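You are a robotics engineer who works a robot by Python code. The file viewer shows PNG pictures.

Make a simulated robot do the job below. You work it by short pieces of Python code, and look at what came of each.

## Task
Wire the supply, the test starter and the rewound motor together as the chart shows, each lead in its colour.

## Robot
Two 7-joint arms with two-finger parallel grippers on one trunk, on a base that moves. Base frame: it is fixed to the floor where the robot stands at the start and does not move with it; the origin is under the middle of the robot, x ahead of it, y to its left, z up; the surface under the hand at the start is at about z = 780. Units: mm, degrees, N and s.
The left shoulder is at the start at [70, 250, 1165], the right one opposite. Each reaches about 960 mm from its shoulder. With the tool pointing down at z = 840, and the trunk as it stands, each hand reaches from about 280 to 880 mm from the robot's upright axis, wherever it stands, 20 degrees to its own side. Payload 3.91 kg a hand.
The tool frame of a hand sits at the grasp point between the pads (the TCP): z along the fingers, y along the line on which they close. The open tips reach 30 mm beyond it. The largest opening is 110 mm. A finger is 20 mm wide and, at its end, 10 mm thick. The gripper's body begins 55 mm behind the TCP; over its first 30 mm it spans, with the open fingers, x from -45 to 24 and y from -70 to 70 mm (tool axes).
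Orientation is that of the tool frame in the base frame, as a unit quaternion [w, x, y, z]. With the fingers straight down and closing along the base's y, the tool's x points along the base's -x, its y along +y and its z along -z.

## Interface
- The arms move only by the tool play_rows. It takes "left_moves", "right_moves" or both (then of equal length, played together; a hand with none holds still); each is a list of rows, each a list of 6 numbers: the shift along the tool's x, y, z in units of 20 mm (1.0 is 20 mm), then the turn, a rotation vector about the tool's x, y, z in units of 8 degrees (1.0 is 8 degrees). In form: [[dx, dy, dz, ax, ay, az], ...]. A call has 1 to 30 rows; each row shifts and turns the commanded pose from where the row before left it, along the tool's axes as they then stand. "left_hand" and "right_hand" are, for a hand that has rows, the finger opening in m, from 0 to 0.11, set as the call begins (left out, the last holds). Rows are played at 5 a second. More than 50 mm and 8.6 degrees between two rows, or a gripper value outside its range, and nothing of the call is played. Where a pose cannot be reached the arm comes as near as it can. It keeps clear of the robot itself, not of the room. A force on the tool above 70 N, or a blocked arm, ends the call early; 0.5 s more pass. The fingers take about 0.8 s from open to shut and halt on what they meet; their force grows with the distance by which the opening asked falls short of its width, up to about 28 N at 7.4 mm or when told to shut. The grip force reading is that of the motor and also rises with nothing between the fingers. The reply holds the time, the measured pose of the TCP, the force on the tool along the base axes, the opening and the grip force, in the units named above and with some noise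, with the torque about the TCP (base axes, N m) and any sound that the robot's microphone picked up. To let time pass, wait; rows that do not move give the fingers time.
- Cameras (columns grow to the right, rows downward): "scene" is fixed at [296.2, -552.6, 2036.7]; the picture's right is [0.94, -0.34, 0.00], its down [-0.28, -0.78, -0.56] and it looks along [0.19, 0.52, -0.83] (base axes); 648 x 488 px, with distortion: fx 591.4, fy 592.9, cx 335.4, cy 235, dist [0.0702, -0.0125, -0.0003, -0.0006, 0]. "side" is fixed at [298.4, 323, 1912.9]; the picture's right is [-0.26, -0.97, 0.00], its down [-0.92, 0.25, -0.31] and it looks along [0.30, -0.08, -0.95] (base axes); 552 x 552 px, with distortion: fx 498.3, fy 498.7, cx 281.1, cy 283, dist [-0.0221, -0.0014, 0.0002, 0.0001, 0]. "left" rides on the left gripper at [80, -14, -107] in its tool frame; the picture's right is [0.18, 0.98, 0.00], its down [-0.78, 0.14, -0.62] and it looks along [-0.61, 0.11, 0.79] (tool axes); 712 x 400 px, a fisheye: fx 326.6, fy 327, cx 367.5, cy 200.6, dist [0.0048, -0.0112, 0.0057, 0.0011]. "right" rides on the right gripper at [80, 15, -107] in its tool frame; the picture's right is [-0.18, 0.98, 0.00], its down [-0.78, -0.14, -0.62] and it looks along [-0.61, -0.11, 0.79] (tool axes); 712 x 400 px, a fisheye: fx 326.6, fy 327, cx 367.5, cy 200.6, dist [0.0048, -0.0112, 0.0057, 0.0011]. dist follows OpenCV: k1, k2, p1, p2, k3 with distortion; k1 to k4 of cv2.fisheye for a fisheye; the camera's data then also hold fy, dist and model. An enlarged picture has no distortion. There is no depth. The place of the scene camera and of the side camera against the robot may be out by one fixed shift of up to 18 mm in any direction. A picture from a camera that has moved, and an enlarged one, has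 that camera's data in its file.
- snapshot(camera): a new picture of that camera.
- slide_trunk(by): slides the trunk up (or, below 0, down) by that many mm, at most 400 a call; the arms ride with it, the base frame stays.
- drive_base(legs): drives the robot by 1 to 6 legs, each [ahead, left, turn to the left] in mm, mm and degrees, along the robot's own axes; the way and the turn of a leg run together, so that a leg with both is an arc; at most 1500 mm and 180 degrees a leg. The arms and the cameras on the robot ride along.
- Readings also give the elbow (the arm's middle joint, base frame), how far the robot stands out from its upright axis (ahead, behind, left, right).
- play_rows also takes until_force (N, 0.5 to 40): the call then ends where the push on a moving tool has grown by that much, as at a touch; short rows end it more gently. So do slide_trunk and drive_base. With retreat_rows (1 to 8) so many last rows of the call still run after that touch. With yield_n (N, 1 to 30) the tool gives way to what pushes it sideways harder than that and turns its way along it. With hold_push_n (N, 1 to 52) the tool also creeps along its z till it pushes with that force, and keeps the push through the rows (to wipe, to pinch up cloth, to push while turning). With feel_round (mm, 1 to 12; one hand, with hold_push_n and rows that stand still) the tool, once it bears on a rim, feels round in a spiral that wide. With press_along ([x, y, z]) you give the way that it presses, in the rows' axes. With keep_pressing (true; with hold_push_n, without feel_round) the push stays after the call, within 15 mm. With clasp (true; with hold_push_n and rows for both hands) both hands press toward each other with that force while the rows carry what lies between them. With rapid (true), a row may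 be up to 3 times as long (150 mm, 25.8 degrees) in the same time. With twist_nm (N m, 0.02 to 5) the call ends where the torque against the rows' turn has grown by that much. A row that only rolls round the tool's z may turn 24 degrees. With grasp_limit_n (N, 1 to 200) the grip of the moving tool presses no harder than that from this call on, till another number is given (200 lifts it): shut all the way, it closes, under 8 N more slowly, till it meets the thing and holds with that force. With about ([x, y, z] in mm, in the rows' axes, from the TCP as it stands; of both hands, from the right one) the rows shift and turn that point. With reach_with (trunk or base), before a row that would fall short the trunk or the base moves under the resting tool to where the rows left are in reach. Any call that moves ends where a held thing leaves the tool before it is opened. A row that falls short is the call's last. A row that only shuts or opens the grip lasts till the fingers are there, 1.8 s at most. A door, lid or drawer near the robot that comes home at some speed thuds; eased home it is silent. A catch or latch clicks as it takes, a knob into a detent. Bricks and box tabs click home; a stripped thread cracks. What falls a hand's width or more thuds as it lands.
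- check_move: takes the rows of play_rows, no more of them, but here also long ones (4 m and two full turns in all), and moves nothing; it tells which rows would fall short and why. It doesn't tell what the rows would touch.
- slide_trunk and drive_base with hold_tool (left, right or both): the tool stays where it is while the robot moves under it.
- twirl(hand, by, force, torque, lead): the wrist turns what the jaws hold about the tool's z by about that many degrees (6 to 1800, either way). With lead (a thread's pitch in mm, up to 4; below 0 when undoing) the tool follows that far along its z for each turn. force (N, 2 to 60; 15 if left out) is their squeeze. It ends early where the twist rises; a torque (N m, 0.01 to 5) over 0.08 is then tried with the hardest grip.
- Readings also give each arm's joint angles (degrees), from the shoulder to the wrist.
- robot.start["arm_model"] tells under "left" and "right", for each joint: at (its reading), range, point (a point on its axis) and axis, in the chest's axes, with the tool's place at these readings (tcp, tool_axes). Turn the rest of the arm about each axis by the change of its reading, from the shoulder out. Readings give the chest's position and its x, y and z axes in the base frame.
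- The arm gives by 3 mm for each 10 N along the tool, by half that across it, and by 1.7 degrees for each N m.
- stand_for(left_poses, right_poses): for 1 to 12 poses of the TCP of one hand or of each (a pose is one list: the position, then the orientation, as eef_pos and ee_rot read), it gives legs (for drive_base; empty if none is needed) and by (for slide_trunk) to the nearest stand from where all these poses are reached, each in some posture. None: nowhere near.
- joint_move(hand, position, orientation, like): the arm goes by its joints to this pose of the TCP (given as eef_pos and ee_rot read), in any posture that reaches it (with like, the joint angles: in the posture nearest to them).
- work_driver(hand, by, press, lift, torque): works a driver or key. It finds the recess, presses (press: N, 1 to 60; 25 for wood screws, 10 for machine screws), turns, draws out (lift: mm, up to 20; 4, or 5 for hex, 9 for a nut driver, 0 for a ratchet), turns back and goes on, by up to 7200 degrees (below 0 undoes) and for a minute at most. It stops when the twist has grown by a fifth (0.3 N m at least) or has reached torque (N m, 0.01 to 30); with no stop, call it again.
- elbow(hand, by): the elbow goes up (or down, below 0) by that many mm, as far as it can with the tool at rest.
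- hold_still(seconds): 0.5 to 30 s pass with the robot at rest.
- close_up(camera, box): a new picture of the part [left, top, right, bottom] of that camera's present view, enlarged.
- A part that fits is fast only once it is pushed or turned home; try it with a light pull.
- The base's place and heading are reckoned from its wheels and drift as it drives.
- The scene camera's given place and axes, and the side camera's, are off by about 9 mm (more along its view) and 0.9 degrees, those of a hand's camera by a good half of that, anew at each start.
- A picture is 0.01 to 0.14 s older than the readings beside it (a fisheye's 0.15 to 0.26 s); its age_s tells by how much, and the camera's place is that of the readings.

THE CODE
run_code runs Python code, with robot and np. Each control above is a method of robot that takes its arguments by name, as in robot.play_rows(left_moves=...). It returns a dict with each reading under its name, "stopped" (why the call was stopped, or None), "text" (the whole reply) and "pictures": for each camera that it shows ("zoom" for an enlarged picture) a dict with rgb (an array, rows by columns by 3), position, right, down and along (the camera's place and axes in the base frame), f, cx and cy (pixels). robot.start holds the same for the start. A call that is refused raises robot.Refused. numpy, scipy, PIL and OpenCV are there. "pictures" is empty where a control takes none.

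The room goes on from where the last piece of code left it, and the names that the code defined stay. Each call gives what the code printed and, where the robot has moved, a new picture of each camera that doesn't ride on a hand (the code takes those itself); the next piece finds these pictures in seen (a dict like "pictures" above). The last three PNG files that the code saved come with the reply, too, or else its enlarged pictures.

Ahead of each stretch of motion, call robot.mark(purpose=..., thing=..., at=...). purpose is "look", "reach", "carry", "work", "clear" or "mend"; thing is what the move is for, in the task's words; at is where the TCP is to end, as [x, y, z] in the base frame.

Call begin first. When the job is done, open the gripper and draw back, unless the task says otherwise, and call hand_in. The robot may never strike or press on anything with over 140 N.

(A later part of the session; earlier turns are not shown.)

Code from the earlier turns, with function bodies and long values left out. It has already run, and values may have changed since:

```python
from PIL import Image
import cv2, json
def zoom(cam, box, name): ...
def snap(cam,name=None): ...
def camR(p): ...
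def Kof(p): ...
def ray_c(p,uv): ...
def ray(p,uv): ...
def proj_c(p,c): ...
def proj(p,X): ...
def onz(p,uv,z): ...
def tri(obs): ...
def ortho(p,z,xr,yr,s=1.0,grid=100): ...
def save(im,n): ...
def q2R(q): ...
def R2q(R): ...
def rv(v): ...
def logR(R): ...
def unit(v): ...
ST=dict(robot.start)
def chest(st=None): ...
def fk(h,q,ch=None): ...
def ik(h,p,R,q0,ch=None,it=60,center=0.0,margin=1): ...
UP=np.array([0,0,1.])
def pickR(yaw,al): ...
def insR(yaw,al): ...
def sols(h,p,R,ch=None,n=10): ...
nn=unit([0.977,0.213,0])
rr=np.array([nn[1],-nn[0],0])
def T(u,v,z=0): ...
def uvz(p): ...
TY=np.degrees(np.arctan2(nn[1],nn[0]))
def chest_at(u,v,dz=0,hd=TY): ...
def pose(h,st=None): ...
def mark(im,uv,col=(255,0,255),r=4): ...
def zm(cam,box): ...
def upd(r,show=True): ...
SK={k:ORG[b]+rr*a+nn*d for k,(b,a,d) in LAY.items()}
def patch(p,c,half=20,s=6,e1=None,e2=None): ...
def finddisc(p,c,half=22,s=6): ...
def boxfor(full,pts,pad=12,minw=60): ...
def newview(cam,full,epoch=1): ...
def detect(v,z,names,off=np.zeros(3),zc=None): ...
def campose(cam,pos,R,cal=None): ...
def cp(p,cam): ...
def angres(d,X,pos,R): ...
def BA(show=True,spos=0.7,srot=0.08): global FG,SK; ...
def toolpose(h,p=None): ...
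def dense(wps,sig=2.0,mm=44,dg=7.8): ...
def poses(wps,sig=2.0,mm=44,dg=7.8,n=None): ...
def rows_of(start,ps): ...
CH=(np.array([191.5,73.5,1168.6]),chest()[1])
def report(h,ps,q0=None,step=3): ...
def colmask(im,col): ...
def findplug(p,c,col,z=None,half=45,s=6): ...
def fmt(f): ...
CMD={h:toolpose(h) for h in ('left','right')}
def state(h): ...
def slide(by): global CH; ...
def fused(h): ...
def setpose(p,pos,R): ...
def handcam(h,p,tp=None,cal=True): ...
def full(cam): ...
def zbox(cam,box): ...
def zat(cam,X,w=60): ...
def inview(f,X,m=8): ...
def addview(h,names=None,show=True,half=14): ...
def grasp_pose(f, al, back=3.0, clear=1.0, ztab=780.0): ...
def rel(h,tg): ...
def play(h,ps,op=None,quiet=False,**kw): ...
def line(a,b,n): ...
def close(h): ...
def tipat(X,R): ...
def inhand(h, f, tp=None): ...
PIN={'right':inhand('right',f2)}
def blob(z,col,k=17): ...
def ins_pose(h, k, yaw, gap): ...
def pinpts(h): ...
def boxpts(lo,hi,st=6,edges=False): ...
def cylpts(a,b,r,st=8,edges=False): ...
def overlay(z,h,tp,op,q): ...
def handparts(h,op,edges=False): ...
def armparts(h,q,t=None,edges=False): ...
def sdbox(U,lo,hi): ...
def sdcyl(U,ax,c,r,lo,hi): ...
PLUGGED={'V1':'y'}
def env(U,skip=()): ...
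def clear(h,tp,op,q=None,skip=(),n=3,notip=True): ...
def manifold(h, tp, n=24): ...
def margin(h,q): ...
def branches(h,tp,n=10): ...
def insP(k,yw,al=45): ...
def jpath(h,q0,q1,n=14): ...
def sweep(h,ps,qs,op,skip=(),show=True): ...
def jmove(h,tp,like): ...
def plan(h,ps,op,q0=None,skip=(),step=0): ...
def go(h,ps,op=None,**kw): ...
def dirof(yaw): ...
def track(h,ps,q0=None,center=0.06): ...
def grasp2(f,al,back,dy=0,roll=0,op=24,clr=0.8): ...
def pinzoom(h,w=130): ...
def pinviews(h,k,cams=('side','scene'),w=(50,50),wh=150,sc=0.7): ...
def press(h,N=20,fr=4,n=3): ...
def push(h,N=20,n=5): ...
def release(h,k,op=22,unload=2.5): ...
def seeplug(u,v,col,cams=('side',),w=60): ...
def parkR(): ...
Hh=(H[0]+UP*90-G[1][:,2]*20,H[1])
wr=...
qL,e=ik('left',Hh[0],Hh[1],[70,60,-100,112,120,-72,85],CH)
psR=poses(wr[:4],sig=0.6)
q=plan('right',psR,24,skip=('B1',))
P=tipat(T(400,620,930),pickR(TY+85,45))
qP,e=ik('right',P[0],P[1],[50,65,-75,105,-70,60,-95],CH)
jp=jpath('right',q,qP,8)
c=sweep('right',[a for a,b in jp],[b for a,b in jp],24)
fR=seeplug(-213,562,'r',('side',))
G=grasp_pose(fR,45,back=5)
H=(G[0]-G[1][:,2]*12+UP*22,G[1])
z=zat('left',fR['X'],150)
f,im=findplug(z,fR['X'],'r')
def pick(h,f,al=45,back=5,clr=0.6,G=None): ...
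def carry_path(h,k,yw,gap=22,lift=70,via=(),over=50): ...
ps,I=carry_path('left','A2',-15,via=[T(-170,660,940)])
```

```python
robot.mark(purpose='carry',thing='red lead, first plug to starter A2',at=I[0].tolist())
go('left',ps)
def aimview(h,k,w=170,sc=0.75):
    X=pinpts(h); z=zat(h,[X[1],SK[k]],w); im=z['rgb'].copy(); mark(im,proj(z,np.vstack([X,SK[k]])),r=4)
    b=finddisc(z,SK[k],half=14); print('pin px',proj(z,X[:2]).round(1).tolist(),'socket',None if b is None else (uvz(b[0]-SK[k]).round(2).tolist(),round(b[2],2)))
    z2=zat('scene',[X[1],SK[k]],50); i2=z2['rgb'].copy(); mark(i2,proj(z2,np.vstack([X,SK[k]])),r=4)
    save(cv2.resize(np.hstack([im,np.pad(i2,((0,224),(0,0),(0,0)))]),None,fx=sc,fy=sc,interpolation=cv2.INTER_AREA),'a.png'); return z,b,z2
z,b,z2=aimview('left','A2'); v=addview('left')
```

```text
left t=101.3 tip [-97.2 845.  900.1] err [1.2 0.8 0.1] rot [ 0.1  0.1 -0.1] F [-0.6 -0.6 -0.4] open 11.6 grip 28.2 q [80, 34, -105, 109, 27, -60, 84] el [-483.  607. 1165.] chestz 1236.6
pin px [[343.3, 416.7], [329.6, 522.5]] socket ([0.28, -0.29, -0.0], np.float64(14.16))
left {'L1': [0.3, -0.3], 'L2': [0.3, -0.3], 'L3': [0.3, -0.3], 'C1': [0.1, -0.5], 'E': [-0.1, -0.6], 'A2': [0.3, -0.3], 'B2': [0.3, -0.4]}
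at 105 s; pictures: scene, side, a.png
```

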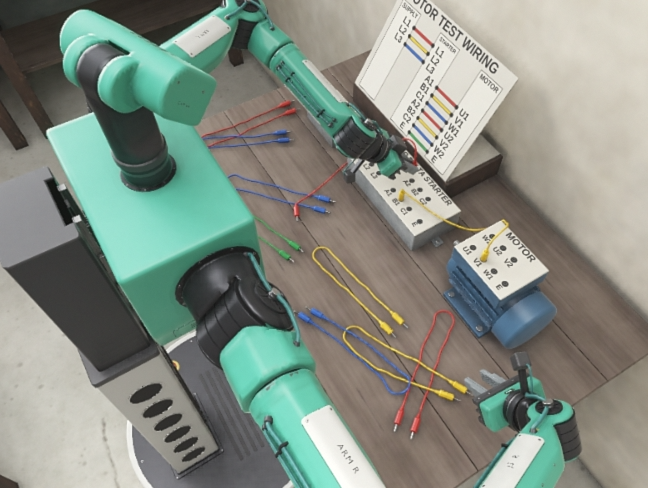

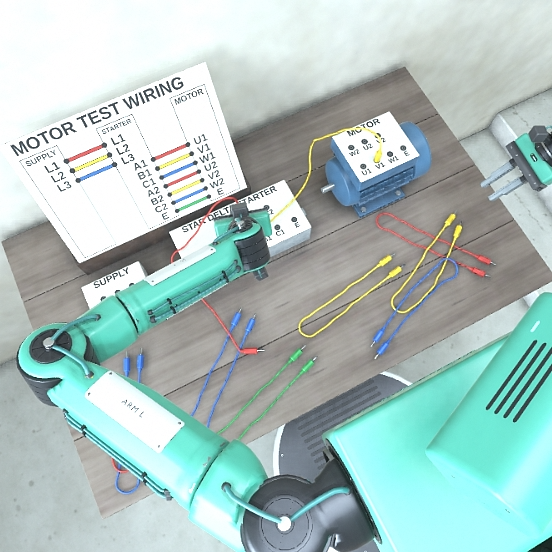

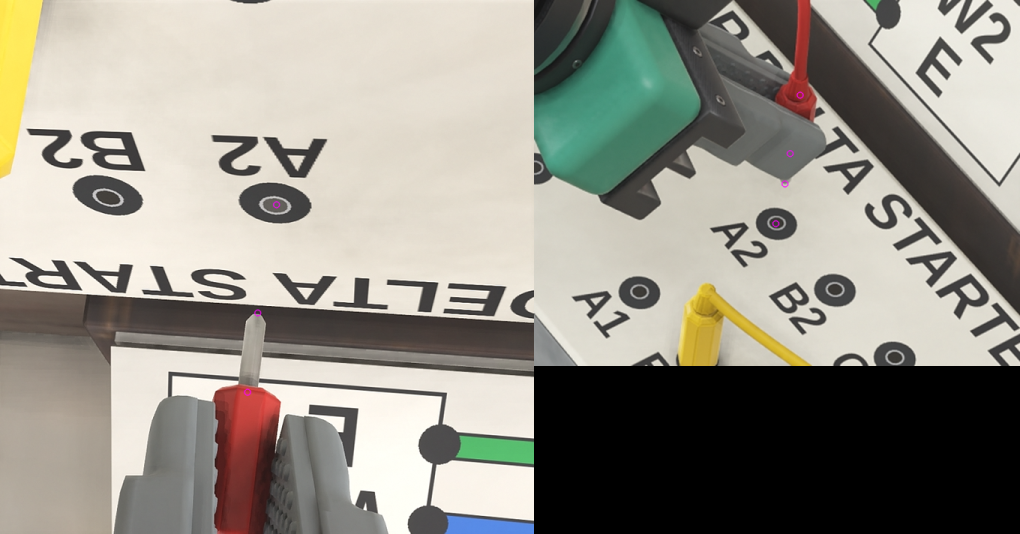

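```python
def insert(h,k,yw,off=np.zeros(3),N=19,name=''):
    top=rel(h,ins_pose(h,k,TY+yw,3)); top=(top[0]+off*[1,1,0],top[1]); c0=CMD[h]
    robot.mark(purpose='work',thing=f'{name} plug into socket {k}',at=(top[0]-UP*19).tolist())
    mid=(top[0]+(c0[0]-top[0])*[0.25,0.25,0.5],top[1])
    ps=[mid,top]+[(top[0]-UP*d,top[1]) for d in (3,7,11,15,18,20.5,23,25,27,29,31)]
    r=play(h,ps,until_force=N)
    if r['stopped']: CMD[h]=fused(h)[:2]
    d=uvz(pinpts(h)[0]-SK[k]); print('pin-socket',d); return r,d
r,d=insert('left','A2',-15,b[0]-SK['A2'],name='red')
z,b,z2=aimview('left','A2')
```

```text
STOP stopped in row 13 (left hand): the force on the tool changed by as much as was asked; the commanded pose now lies on the row's line, as far along as the tool got {'heard': 'snap', 'stopped in row 13 (left hand)': "the force on the tool changed by as much as was asked; the commanded pose now lies on the row's line, as far along as the tool got"}
left t=108.1 tip [-98.2 844.5 861.6] err [ 0.9  0.8 11.8] rot [-0.1 -0.3 -0.2] F [0.4 0.7 2.3] open 11.6 grip 27.9 q [75, 33, -106, 106, 22, -58, 86] el [-476.  604. 1140.] chestz 1236.6
pin-socket [ -0.   -0.4 -16. ]
pin px [[367.5, 274.5], [352.9, 387.2]] socket None
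at 108 s; pictures: scene, side, a.png
```

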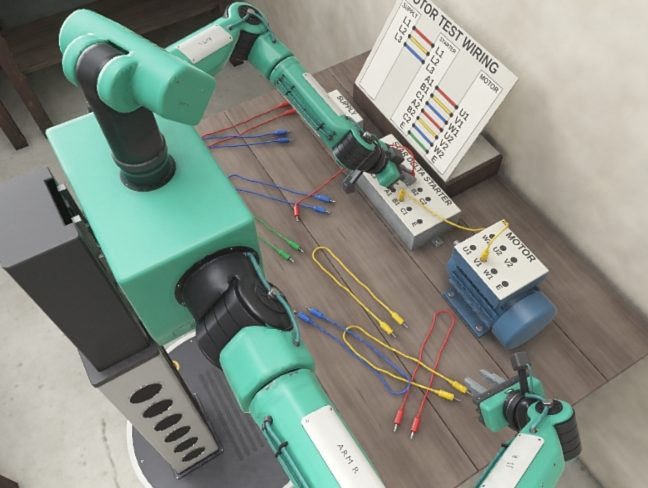

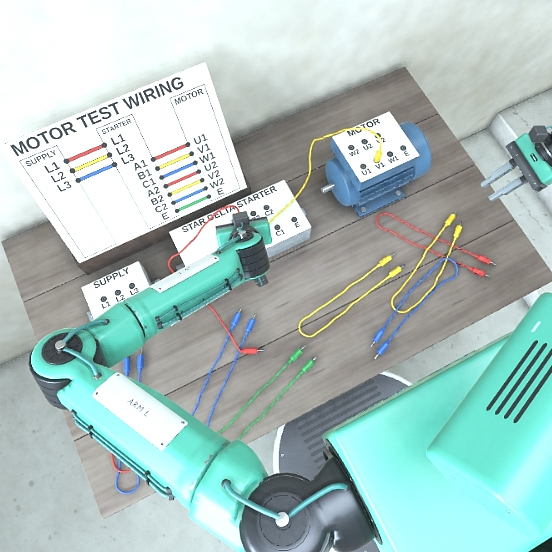

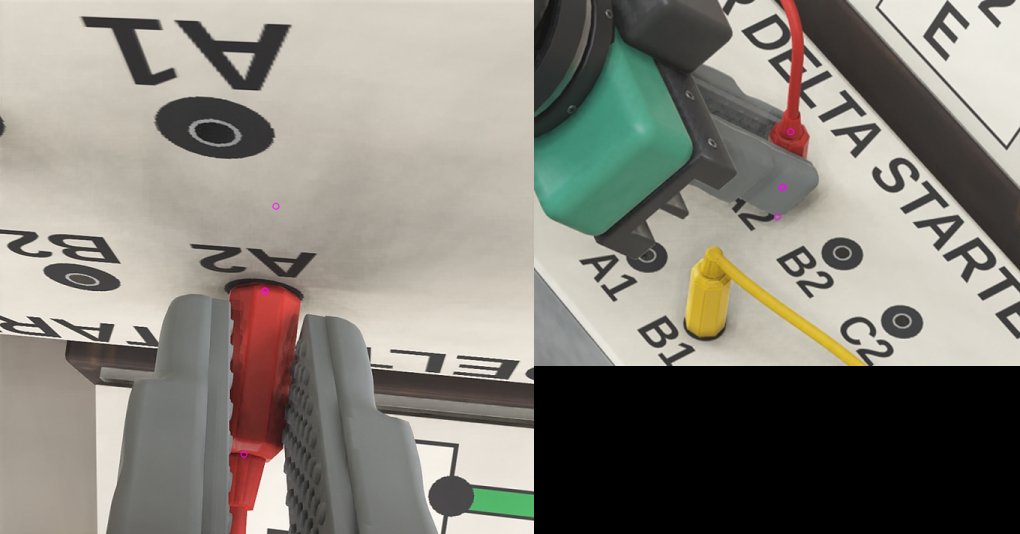

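```python
PLUGGED['A2']='r'
def insert(h,k,yw,off=np.zeros(3),N=19,name=''):
    top=rel(h,ins_pose(h,k,TY+yw,3)); top=(top[0]+off*[1,1,0],top[1]); c0=CMD[h]
    robot.mark(purpose='work',thing=f'{name} plug into socket {k}',at=(top[0]-UP*19).tolist())
    mid=(top[0]+(c0[0]-top[0])*[0.25,0.25,0.5],top[1])
    ps=[mid,top]+[(top[0]-UP*d,top[1]) for d in (3,7,11,15,19,22,25,27.5,30,32,34,36)]
    r=upd(robot.play_rows(**{h+'_moves':rows_of(c0,ps)},until_force=N),False)
    if r['stopped']:
        t,R,_=fused(h); CMD[h]=(np.r_[top[0][:2],t[2]-0.4],top[1])
    else: CMD[h]=ps[-1]
    d=uvz(pinpts(h)[0]-SK[k]); print((r['stopped'] or 'NO STOP')[:30],'heard',r.get('heard'),'pin-socket',d); print(state(h)); return r,d
def hover_of(G): return (G[0]-G[1][:,2]*12+UP*22,G[1])
def reach_path(h,G,via=(),ret=40,high=60,rot=None):
    c0=CMD[h]; H=hover_of(G); w=logR(c0[1].T@G[1]) if rot is None else rot; n=len(via); z=c0[1][:,2]
    wps=[c0,(c0[0]-z*ret,c0[1])]+[tipat(v,c0[1]@rv(w*(0.05+0.9*(i+1)/(n+1)))) for i,v in enumerate(via)]+[(H[0]+UP*high-G[1][:,2]*15,c0[1]@rv(w*0.97)),H]
    return poses(wps,sig=0.9,mm=42)
def letgo(h,k,op=22):
    p,R=CMD[h]; robot.mark(purpose='clear',thing=f'plug in socket {k}',at=(p-R[:,2]*40).tolist())
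    r=upd(robot.play_rows(**{h+'_moves':[[0]*6],h+'_hand':op/1000}),False); print(state(h),r.get('heard'))
f=seeplug(-215,570,'r',('side','scene'))
G=grasp_pose(f,45,back=5); ps=reach_path('left',G,via=[T(-150,730,965),T(-200,640,940)]); q=plan('left',ps,22,skip=('A2',))
letgo('left','A2',23)
robot.mark(purpose='reach',thing='red lead, second plug',at=G[0].tolist())
go('left',ps)
def look(h,f,col,w=170):
    z=zat(h,f['X'],w); g,im=findplug(z,f['X'],col); print(h,fmt(g)); save(cv2.resize(np.hstack([im,cv2.resize(z['rgb'],(540,540),interpolation=cv2.INTER_AREA)]),None,fx=0.7,fy=0.7,interpolation=cv2.INTER_AREA),'a.png'); return g
f=look('left',f,'r')
```

```text
side uvz [-210.8  571.9  786.5] yaw -103.3 w 13.7 l 29.3
scene uvz [-210.7  571.7  786.5] yaw -103.2 w 13.1 l 31.8
left 19 rows; end q [ 56.  63. -91. 113. 112. -53.  94.] elbow [-626.  436. 1124.] min margin 19 max err 0.0 clear [(16.3, 'fin-1', 'pB1', 0), (22.6, 'fin-1', 'pB1', 1), (33.1, 'tip-1', 'pB1', 2)]
left t=108.6 tip [-98.1 843.8 861.1] err [ 0.3  0.1 -0.9] rot [ 0.   0.2 -0.1] F [-0.  -0.5  0.5] open 23.4 grip 0.0 q [75, 33, -106, 106, 22, -58, 86] el [-481.  603. 1138.] chestz 1236.8 None
left t=112.9 tip [-215.8  572.8  819.3] err [ 0.7 -1.6  0.6] rot [-0.2  0.6  0. ] F [-0.9  0.3  0.8] open 23.4 grip 0.1 q [59, 63, -95, 113, 113, -52, 94] el [-628.  437. 1132.] chestz 1235.9
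left uvz [-210.4  570.7  786.5] yaw -103.1 w 12.7 l 29.8
at 113 s; pictures: scene, side, a.png
```

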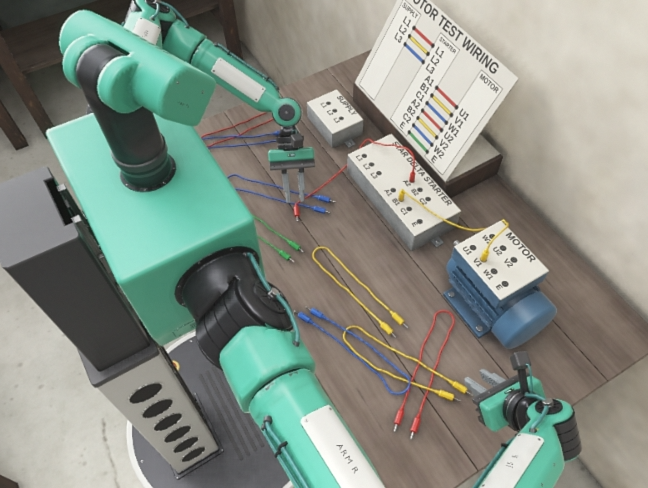

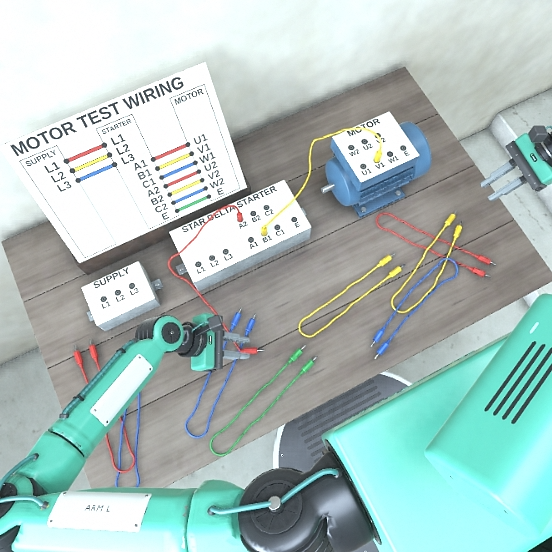

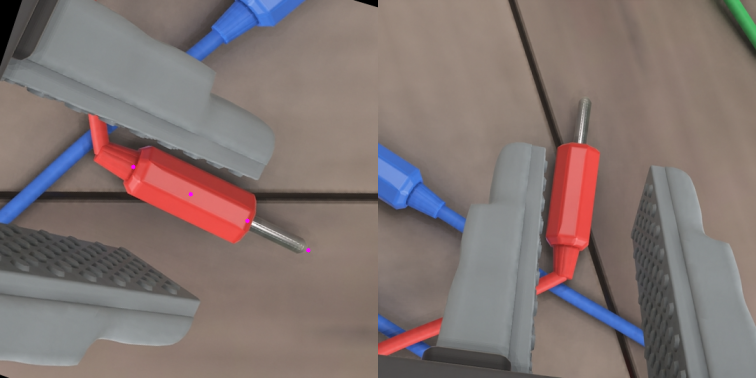

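```python
zp=pick('left',f)
def carve(col,lo,hi,st=3):
    U=np.stack(np.meshgrid(*[np.arange(l,h_,st) for l,h_ in zip(lo,hi)],indexing='ij'),-1).reshape(-1,3); X=U[:,:1]*rr+U[:,1:2]*nn+U[:,2:]*UP; ok=np.ones(len(U),bool)
    cs=np.array([T(a,b_,c_) for a in (lo[0],hi[0]) for b_ in (lo[1],hi[1]) for c_ in (lo[2],hi[2])])
    for c in ('side','scene'):
        z=zbox(c,boxfor(full(c),cs,0)); m=cv2.dilate(colmask(z['rgb'],col).astype(np.uint8),np.ones((2,2),np.uint8)); uv=np.round(proj(z,X)).astype(int); H,W=m.shape
        ins=(uv[:,0]>=0)&(uv[:,0]<W)&(uv[:,1]>=0)&(uv[:,1]<H); hit=np.zeros(len(U),bool); hit[ins]=m[uv[ins,1],uv[ins,0]]>0; ok&=hit
    return U[ok]
U=carve('y',(-90,760,850),(260,930,1120))
for u0 in range(-80,240,20):
    s=U[(U[:,0]>=u0)&(U[:,0]<u0+20)]
    if len(s): print(u0,len(s),s.min(0)[1:],s.max(0)[1:])
for yw in (-30,-15): ps,I=carry_path('left','U2',yw,via=[T(-140,660,1020),T(20,730,1150)],over=70)
save(np.array(Image.open('a.png')),'a.png')
```

```text
left t=113.9 tip [-209.2  568.7  788.5] err [-1.1 -2.5  1.1] rot [-0.1  0.6 -0.2] F [-1.5 -0.8  0.5] open 23.4 grip 0.0 q [56, 61, -96, 110, 112, -50, 92] el [-618.  447. 1113.] chestz 1235.8
STOP None {'left_mean force': [-0.04, -0.35, -0.18], 'right_mean force': [0.23, -0.11, 0.06]}
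left t=114.5 tip [-209.5  568.8  788.8] err [-1.5 -2.6  1.5] rot [0.  0.5 0.4] F [-0.3 -0.3  0.9] open 11.6 grip 28.3 q [56, 61, -96, 110, 112, -50, 93] el [-620.  447. 1116.] chestz 1235.8
pin [18.2  0.  52.1]
[[365.9, 287.1], [347.0, 434.6], [310.3, 720.3]]
-80 188 [778 850] [799 892]
-60 163 [781 850] [802 901]
-40 83 [793 862] [811 892]
-20 77 [799 853] [820 889]
0 86 [808 850] [829 880]
20 74 [817 850] [835 874]
40 90 [826 850] [847 871]
60 107 [835 850] [859 874]
80 94 [853 850] [877 868]
100 91 [871 850] [904 865]
120 20 [919 889] [928 907]
140 244 [886 886] [928 958]
160 259 [760 907] [ 916 1045]
180 210 [760 955] [ 886 1057]
200 364 [778 940] [ 847 1027]
220 10 [787 955] [790 976]
left 21 rows; end q [  91.   -5. -102.   83.   48.  -59.   75.] elbow [-225.  667. 1238.] min margin 18 max err 0.0 clear [(24.3, 'fin-1', 'pV1', 20), (31.9, 'tip-1', 'pV1', 19), (49.6, 'tip-1', 'pV1', 18)]
  seated [  87.   -5. -104.   81.   44.  -57.   76.] [(-2.0, 'fin-1', 'pV1'), (6.0, 'tip-1', 'term'), (6.0, 'tip1', 'term'), (17.1, 'tip-1', 'pV1')]
left 21 rows; end q [  94.  -11. -106.   79.   50.  -67.   90.] elbow [-182.  659. 1259.] min margin 12 max err 0.0 clear [(27.6, 'fin-1', 'pV1', 20), (34.5, 'tip-1', 'pV1', 19), (50.5, 'tip-1', 'pV1', 18)]
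  seated [  90.  -11. -108.   77.   47.  -66.   91.] [(0.9, 'fin-1', 'pV1'), (6.0, 'tip-1', 'term'), (6.0, 'tip1', 'term'), (18.7, 'fin-1', 'term')]
at 115 s; pictures: scene, side, a.png
```

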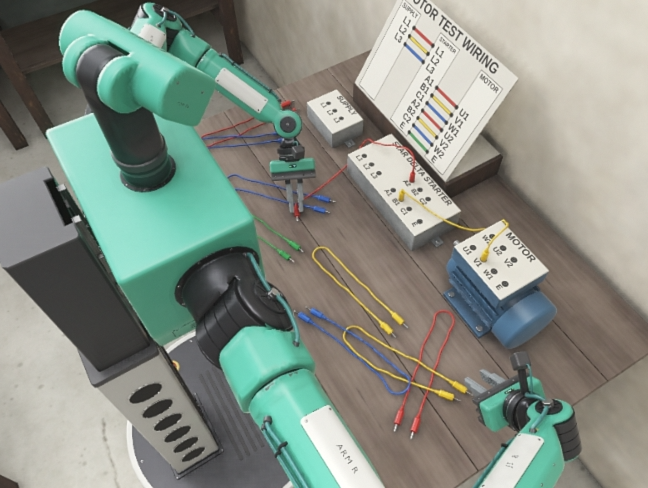

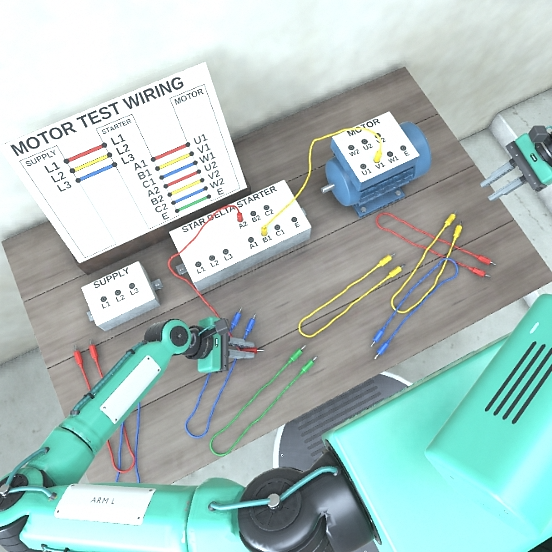

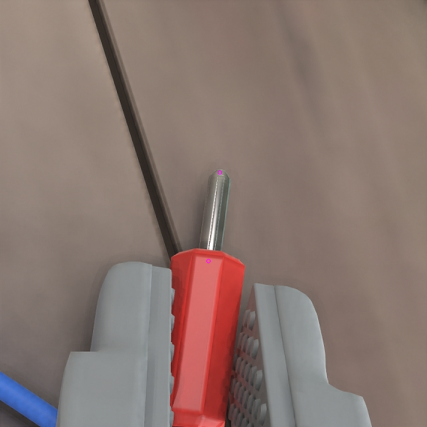

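```python
yw=-45
ps,I=carry_path('left','U2',yw,via=[T(-140,660,1020),T(20,740,1150)],over=70)
robot.mark(purpose='carry',thing='red lead, second plug to motor U2',at=I[0].tolist())
go('left',ps)
z,b,z2=aimview('left','U2'); v=addview('left')
```

```text
left 22 rows; end q [ 87.   0. -97.  83.  53. -50.  54.] elbow [-259.  670. 1211.] min margin 21 max err 0.0 clear [(23.1, 'fin-1', 'pV1', 21), (30.1, 'tip-1', 'pV1', 20), (47.3, 'tip-1', 'pV1', 19)]
  seated [ 83.  -0. -99.  82.  49. -48.  55.] [(4.7, 'fin-1', 'pV1'), (6.0, 'tip-1', 'term'), (6.0, 'tip1', 'term'), (15.2, 'tip-1', 'pV1')]
left t=119.5 tip [ 211.9  841.5 1004.9] err [-0.7  2.  -0.1] rot [-0.1  0.2 -0.1] F [ 1.3 -0.2  1.3] open 11.6 grip 27.8 q [89, 0, -99, 84, 54, -49, 55] el [-259.  669. 1220.] chestz 1232.8
pin px [[350.6, 416.1], [337.1, 521.4]] socket ([0.77, 0.84, -0.0], np.float64(14.27))
left {'W1': [0.9, 0.3], 'mE': [1.1, 0.2], 'W2': [0.5, 1.0], 'U2': [0.8, 0.9], 'V2': [1.1, 0.9]}
at 120 s; pictures: scene, side, a.png
```

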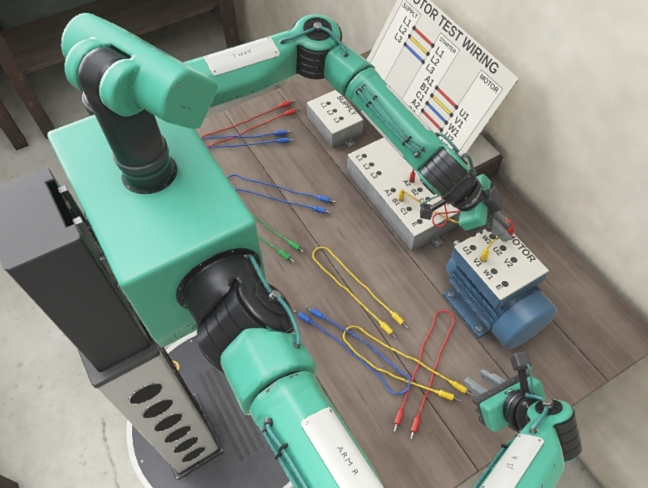

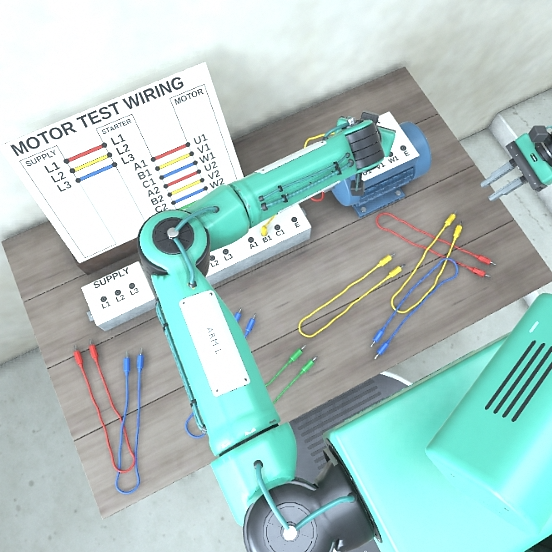

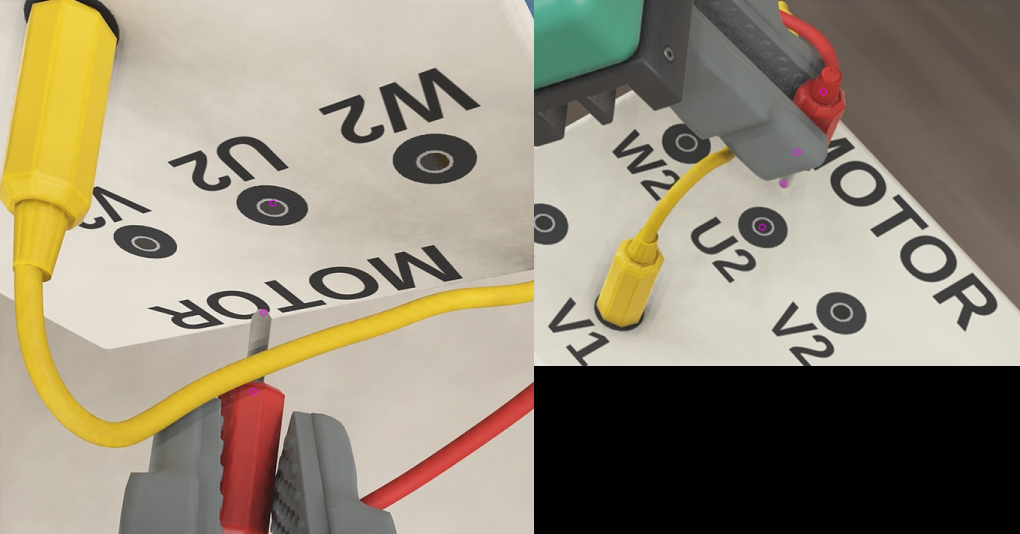

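```python
r,d=insert('left','U2',yw,b[0]-SK['U2'],name='red')
z,b,z2=aimview('left','U2',sc=0.6)
```

```text
stopped in row 12 (left hand): heard snap pin-socket [  0.5  -0.6 -15.7]
left t=123.1 tip [213.4 839.5 967.1] err [-0.3  0.6  0.2] rot [-0.3 -0.3  0.1] F [-0.1  0.3  2.5] open 11.6 grip 27.7 q [85, 0, -101, 83, 49, -47, 57] el [-258.  668. 1193.] chestz 1234.2
pin px [[365.9, 274.3], [351.5, 386.0]] socket None
at 123 s; pictures: scene, side, a.png
```

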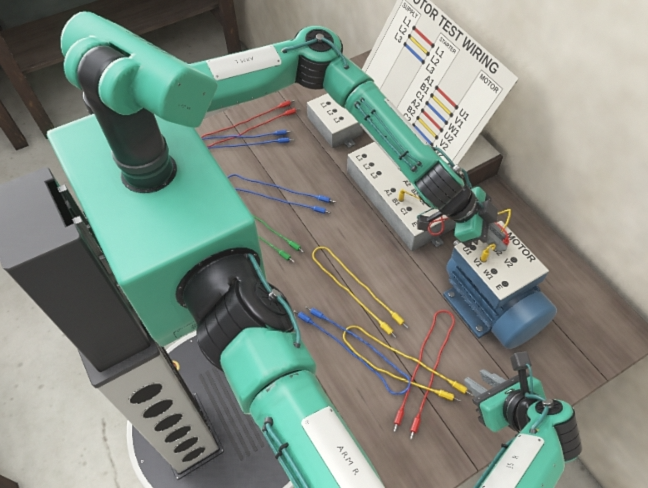

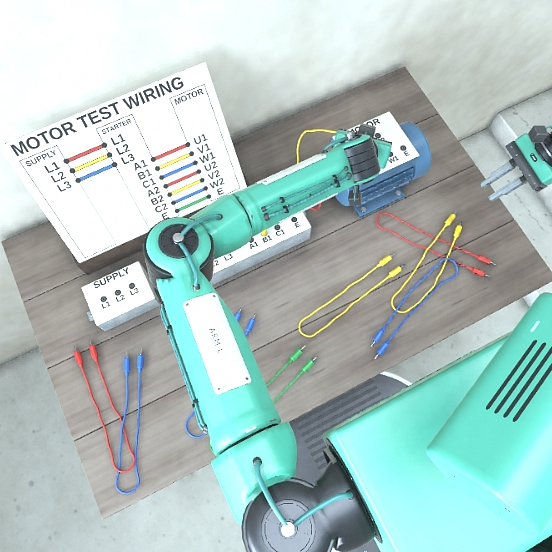

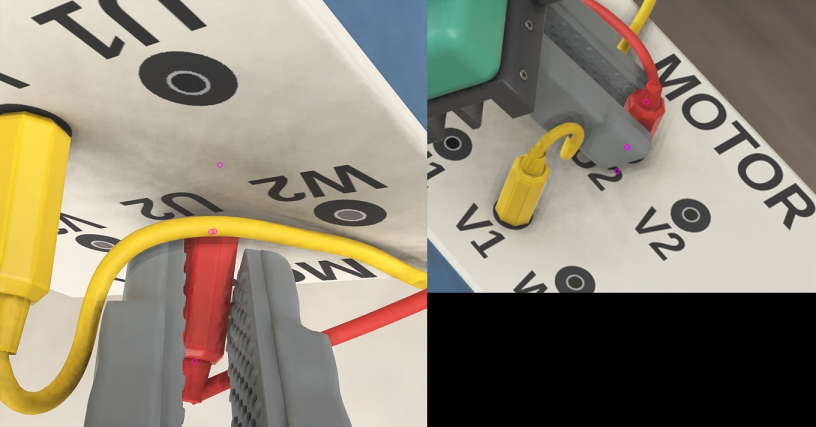

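```python
PLUGGED['U2']='r'
def swingtwist(R0,R1):
    z0,z1=R0[:,2],R1[:,2]; ax=np.cross(z0,z1); an=np.arctan2(np.linalg.norm(ax),z0@z1); sw=ax/max(np.linalg.norm(ax),1e-9)*an
    M=(rv(sw)@R0).T@R1; return sw,np.arctan2(M[1,0],M[0,0])
def route(c0,goal,pts,fr,alt=False,sig=0.9,mm=42,dg=8.2):
    # pts: fingertip waypoints between start and goal; fr: share of the turn done at each
    sw,tw=swingtwist(c0[1],goal[1])
    if alt: tw-=2*np.pi*np.sign(tw)
    Rs=lambda s: rv(sw*s)@c0[1]@rv([0,0,tw*s])
    X=[c0[0]+c0[1][:,2]*30]+list(pts)+[goal[0]+goal[1][:,2]*30]; F=[0]+list(fr)+[1]; wps=[c0]
    for i in range(len(X)-1):
        n=max(1,int(abs(F[i+1]-F[i])*(abs(tw)+np.linalg.norm(sw))/0.35)+1)
        for j in range(1,n+1): wps.append(tipat(X[i]+(X[i+1]-X[i])*j/n,Rs(F[i]+(F[i+1]-F[i])*j/n)))
    wps[-1]=goal
    return poses(wps,sig=sig,mm=mm,dg=dg),np.degrees(tw)
def best_route(h,c0,goal,pts,fr,op,skip=(),q0=None,**kw):
    out=[]
    for alt in (False,True):
        ps,tw=route(c0,goal,pts,fr,alt,**kw)
        if abs(tw)>275: continue
        tr=track(h,ps,q0); out.append((max(e for _,e in tr)>1,-min(margin(h,tr[-1][0]),25)+abs(tw)/12,ps,tw))
    out.sort(key=lambda o:o[:2]); ps=out[0][2]; print('twist',round(out[0][3]),end=' '); q=plan(h,ps,op,q0,skip); return ps,q
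def tipof(tp): return tp[0]+tp[1][:,2]*30
def reach_route(h,G,via,ret=45,high=55,skip=(),op=23,q0=None,c0=None):
    c0=c0 or CMD[h]; H=hover_of(G); n=len(via)
    pts=[tipof(c0)-c0[1][:,2]*ret]+list(via)+[tipof(H)+UP*high-G[1][:,2]*15]; fr=[0]+[(i+1)/(n+1)*0.97 for i in range(n)]+[0.97]
    ps,q=best_route(h,c0,H,pts,fr,op,skip,q0); qg=track(h,line(H,G,2),q)[-1][0]; print('  at grasp',qg.round(),clear(h,G,24,qg,n=2)); return ps,qg
def carry_route(h,k,yw,via,gap=22,lift=60,over=55,q0=None,c0=None,pin=None):
    c0=c0 or CMD[h]; n=len(via); old=PIN.get(h)
    if pin is not None: PIN[h]=pin
    Hv=ins_pose(h,k,TY+yw,gap); I=ins_pose(h,k,TY+yw,-16); PIN[h]=old
    pts=[tipof(c0)+UP*lift]+list(via)+[tipof(Hv)+UP*over+T(0,-20)]; fr=[0.03]+[0.03+(i+1)/(n+1)*0.94 for i in range(n)]+[0.97]
    ps,q=best_route(h,c0,Hv,pts,fr,12,(),q0); qi=track(h,line(Hv,I,3),q)[-1][0]; print('  seated',qi.round(),[c for c in clear(h,I,21,qi,n=7) if not(c[1][:3]=='tip' and c[2] in('sta','term','sup'))][:3]); return ps,I
f=seeplug(166,622,'y',('side','scene'))
G=grasp_pose(f,40,back=4); ps,qg=reach_route('left',G,[T(150,740,1050),T(140,650,980)],skip=('U2',))
for yw in (-20,0): carry_route('left','B2',yw,[T(60,660,960)],q0=qg,c0=G,pin=inhand('left',f,G))
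```

```text
side uvz [172.6 618.  786.5] yaw -68.2 w 13.7 l 31.2
scene uvz [172.8 617.8 786.5] yaw -68.3 w 15.1 l 31.0
twist -156 left 23 rows; end q [ 24.  10. -62. 104.  39. -57. 164.] elbow [-328.  438.  876.] min margin 5 max err 0.0 clear [(3.2, 'fin-1', 'pV1', 0), (9.1, 'tip-1', 'pV1', 1), (18.9, 'tip-1', 'pV1', 2)]
  at grasp [ 21.   8. -61. 100.  38. -55. 160.] [(13.8, 'elbow', 'table'), (39.0, 'dbox', 'table')]
twist 135 left 21 rows; end q [ 66.  31. -86. 105.  33. -66.  63.] elbow [-464.  595. 1093.] min margin 11 max err 0.0 clear [(12.3, 'tip1', 'pA2', 20), (14.2, 'elbow', 'table', 0), (17.5, 'elbow', 'table', 1)]
  seated [ 63.  30. -87. 103.  29. -63.  64.] [(-0.5, 'fin1', 'pA2'), (4.5, 'tip1', 'pA2'), (7.5, 'fin-1', 'pB1')]
twist 118 left 19 rows; end q [ 66.  24. -87. 103.  28. -82.  83.] elbow [-423.  613. 1087.] min margin 10 max err 0.0 clear [(14.2, 'elbow', 'table', 0), (16.0, 'tip1', 'pA2', 18), (17.5, 'elbow', 'table', 1)]
  seated [ 64.  24. -89. 100.  25. -79.  84.] [(4.5, 'fin1', 'pA2'), (6.5, 'tip1', 'pA2'), (13.1, 'fin1', 'pB1')]
at 123 s; pictures: 303_zoom.png, 304_zoom.png
```

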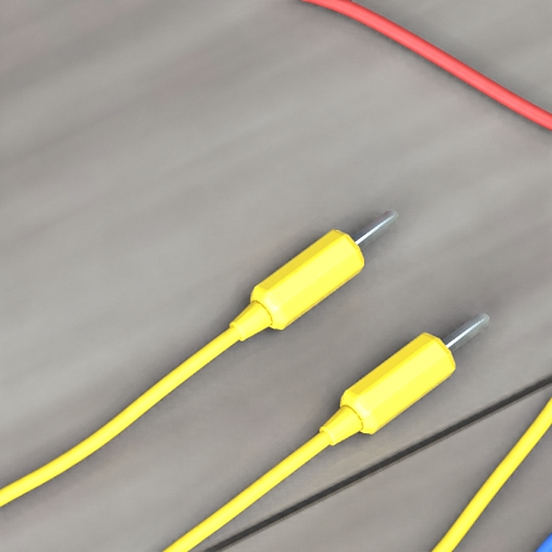

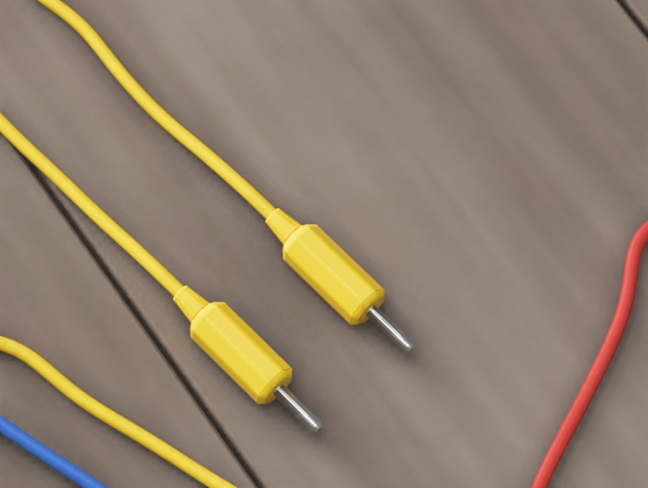

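```python
def best_route(h,c0,goal,pts,fr,op,skip=(),q0=None,verbose=False,**kw):
    out=[]
    for alt in (False,True):
        ps,tw=route(c0,goal,pts,fr,alt,**kw)
        if abs(tw)>280: continue
        tr=track(h,ps,q0); el=min(fk(h,q,CH)[2][3][2] for q,_ in tr); err=max(e for _,e in tr)
        out.append((err>1,-min(margin(h,tr[-1][0]),25)+abs(tw)/15+max(0,980-el)/3,ps,tw))
        if verbose or VERB: print('   option',round(tw),len(ps),tr[-1][0].round(),'err',round(err,1),'lowest elbow',round(el),'margin',round(min(margin(h,q) for q,_ in tr)))
    out.sort(key=lambda o:o[:2]); ps=out[0][2]; print('twist',round(out[0][3]),end=' '); q=plan(h,ps,op,q0,skip); return ps,q
VERB=True
ps,qg=reach_route('left',G,[T(150,740,1050),T(140,650,980)],skip=('U2',))
for yw in (0,): carry_route('left','B2',yw,[T(60,660,960)],q0=qg,c0=G,pin=inhand('left',f,G))
for sc,q,el in branches('left',G,8)[:5]: print(q.round(),el.round(),round(margin('left',q)))
```

```text
option -156 23 [ 24.  10. -62. 104.  39. -57. 164.] err 0.0 lowest elbow 876 margin 5
   option 204 29 [  90.   -2. -137.  104.  -14.  -24.  -68.] err 0.0 lowest elbow 1205 margin 10
twist 204 left 29 rows; end q [  90.   -2. -137.  104.  -14.  -24.  -68.] elbow [-247.  670. 1224.] min margin 10 max err 0.0 clear [(3.2, 'fin-1', 'pV1', 0), (9.6, 'tip-1', 'pV1', 1), (15.3, 'tip-1', 'pV1', 2)]
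  at grasp [  86.   -3. -136.  100.  -15.  -23.  -69.] [(39.0, 'dbox', 'table'), (44.9, 'rail', 'table')]
   option 118 19 [ 106.   14. -146.  104.  -10.  -29. -171.] err 145.5 lowest elbow 1211 margin 1
   option -242 33 [ 62.  24. -81. 103.  25. -84.  79.] err 0.0 lowest elbow 1062 margin 11
twist -242 left 33 rows; end q [ 62.  24. -81. 103.  25. -84.  79.] elbow [-421.  602. 1062.] min margin 11 max err 0.0 clear [(16.0, 'tip1', 'pA2', 32), (26.3, 'tip1', 'pA2', 31), (53.7, 'tip-1', 'pB1', 30)]
  seated [ 59.  23. -83. 100.  22. -80.  80.] [(4.5, 'fin1', 'pA2'), (6.5, 'tip1', 'pA2'), (13.1, 'fin1', 'pB1')]
[  66.   11. -113.  100.   25.  -25. -134.] [-332.  631. 1069.] 34
[  83.   -0. -133.  100.   -9.  -22.  -80.] [-260.  666. 1174.] 14
[  90.   -8. -142.  100.  156.   25.  126.] [-211.  665. 1219.] 5
at 123 s; pictures: none, as the robot has not moved
```

```python
_poses=poses
def poses(wps,sig=2.0,mm=44,dg=7.8,n=None):
    ps=_poses(wps,sig,mm,dg,n)
    return ps if len(ps)<=30 else _poses(wps,sig,mm,dg,30)
def go(h,ps,op=None,**kw):
    rows=np.array(rows_of(CMD[h],ps))
    ck=robot.check_move(**{h+'_moves':rows.tolist()})['text']
    if not ck.startswith('every'): raise RuntimeError(ck)
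    if np.linalg.norm(rows[:,:3],axis=1).max()*20>49.9 or np.linalg.norm(rows[:,3:],axis=1).max()*8>8.58: kw['rapid']=True; print('longer rows',np.linalg.norm(rows[:,3:],axis=1).max()*8)
    return play(h,ps,op,**kw)
VERB=False
letgo('left','U2',22)
robot.mark(purpose='reach',thing='yellow lead in the middle, first plug',at=G[0].tolist())
go('left',ps)
f=look('left',f,'y')
```

```text
left t=123.7 tip [214.3 839.9 967.5] err [0.7 1.  0.8] rot [-0.2  0.4  0.3] F [0.5 0.7 1.1] open 21.5 grip 0.0 q [86, 0, -101, 82, 50, -47, 57] el [-253.  669. 1196.] chestz 1234.5 None
left t=131.0 tip [164.5 616.3 819.9] err [-1.4 -0.5  1.5] rot [-0.1  0.5  0.3] F [ 0.6  0.2 -0.1] open 21.6 grip 0.1 q [93, -4, -139, 105, -19, -25, -60] el [-236.  668. 1239.] chestz 1233.9
left uvz [172.8 617.7 786.5] yaw -68.7 w 13.3 l 30.9
at 131 s; pictures: scene, side, a.png
```

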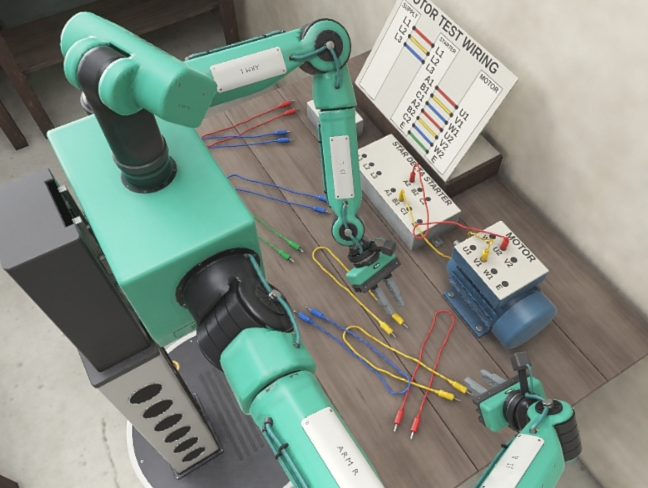

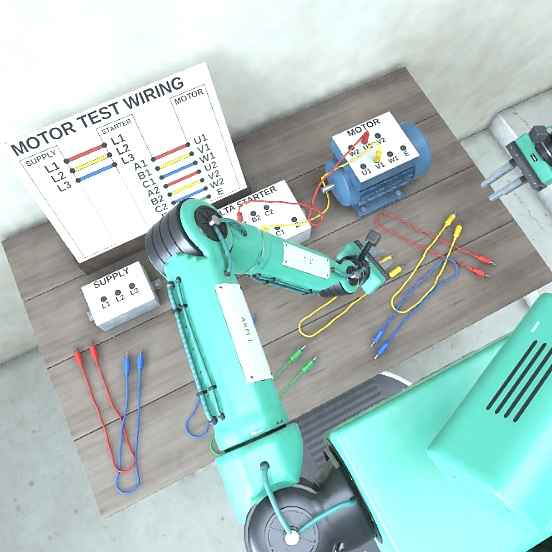

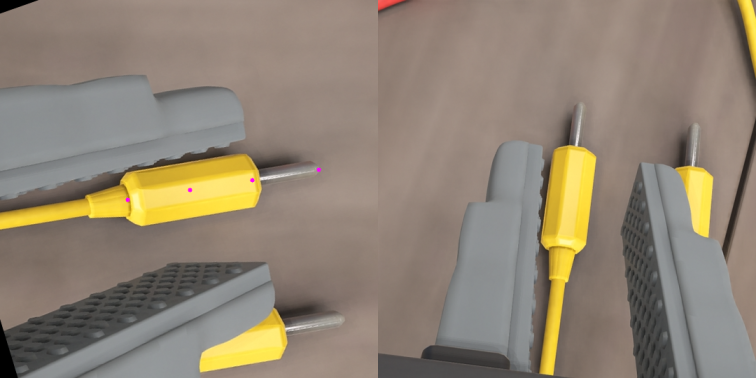

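```python
def overview(name='b.png'):
    a=zbox('scene',[385,150,545,280]); b_=zbox('side',[225,105,415,265])
    save(np.hstack([np.pad(a['rgb'],((0,64),(0,0),(0,0))),b_['rgb']]),name)
overview('a.png')
```

```text
at 131 s; pictures: a.png
```

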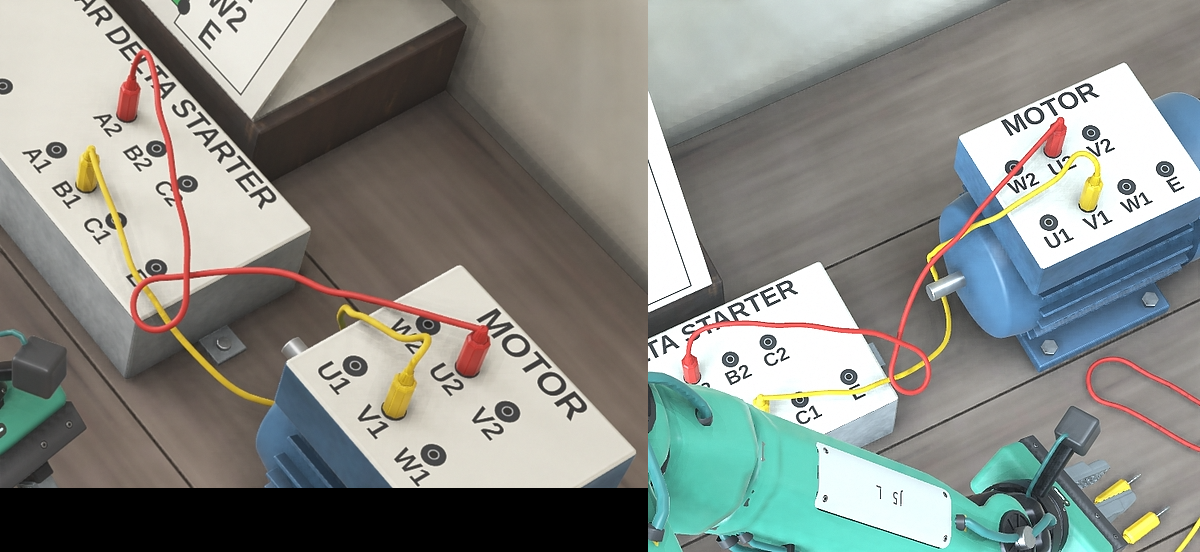

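```python
zp=pick('left',f,al=40,back=4)
yw=0; ps,I=carry_route('left','B2',yw,[T(60,660,960)],over=70)
robot.mark(purpose='carry',thing='yellow lead, first plug to starter B2',at=I[0].tolist())
go('left',ps)
z,b,z2=aimview('left','B2'); v=addview('left')
```

```text
left t=132.1 tip [178.1 617.7 786.8] err [ 1.4 -0.4  0.7] rot [-0.   0.7  0.2] F [-0.5 -0.8  0.4] open 21.5 grip 0.0 q [88, -6, -139, 100, -21, -24, -60] el [-225.  664. 1204.] chestz 1234.0
STOP None {'left_mean force': [0.49, 0.39, 1.48], 'right_mean force': [-0.04, -0.06, -0.13]}
left t=132.6 tip [178.  618.2 786.6] err [ 1.3 -0.2  0.4] rot [-0.   0.1  0.4] F [-0.7  1.5  2.2] open 11.5 grip 28.1 q [88, -6, -139, 100, -21, -24, -60] el [-226.  666. 1203.] chestz 1234.0
pin [16.5  0.  50.6]
[[363.5, 285.1], [346.5, 429.5], [312.8, 715.7]]
twist -242 left 30 rows; end q [ 67.  24. -88. 103.  28. -81.  83.] elbow [-423.  615. 1090.] min margin 8 max err 0.0 clear [(14.9, 'tip1', 'pA2', 29), (25.5, 'tip1', 'pA2', 28), (55.1, 'dbox', 'table', 0)]
  seated [ 64.  24. -89. 100.  25. -78.  84.] [(2.8, 'fin1', 'pA2'), (6.5, 'tip1', 'pA2'), (13.1, 'fin1', 'pB1')]
longer rows 9.026033268097343
left t=139.1 tip [-65.6 845.4 898.1] err [-1.6  0.6  0.3] rot [-0.2  0.3  0.2] F [ 0.4  0.  -0.7] open 11.5 grip 28.2 q [76, 24, -98, 103, 33, -77, 91] el [-422.  632. 1137.] chestz 1235.3
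pin px [[353.2, 413.6], [341.0, 516.8]] socket None
left {'L1': [-0.7, -0.8], 'L2': [-0.7, -0.4], 'L3': [-0.7, -0.0], 'A1': [-0.4, 0.5], 'C2': [-0.2, 1.9]}
at 139 s; pictures: scene, side, a.png
```

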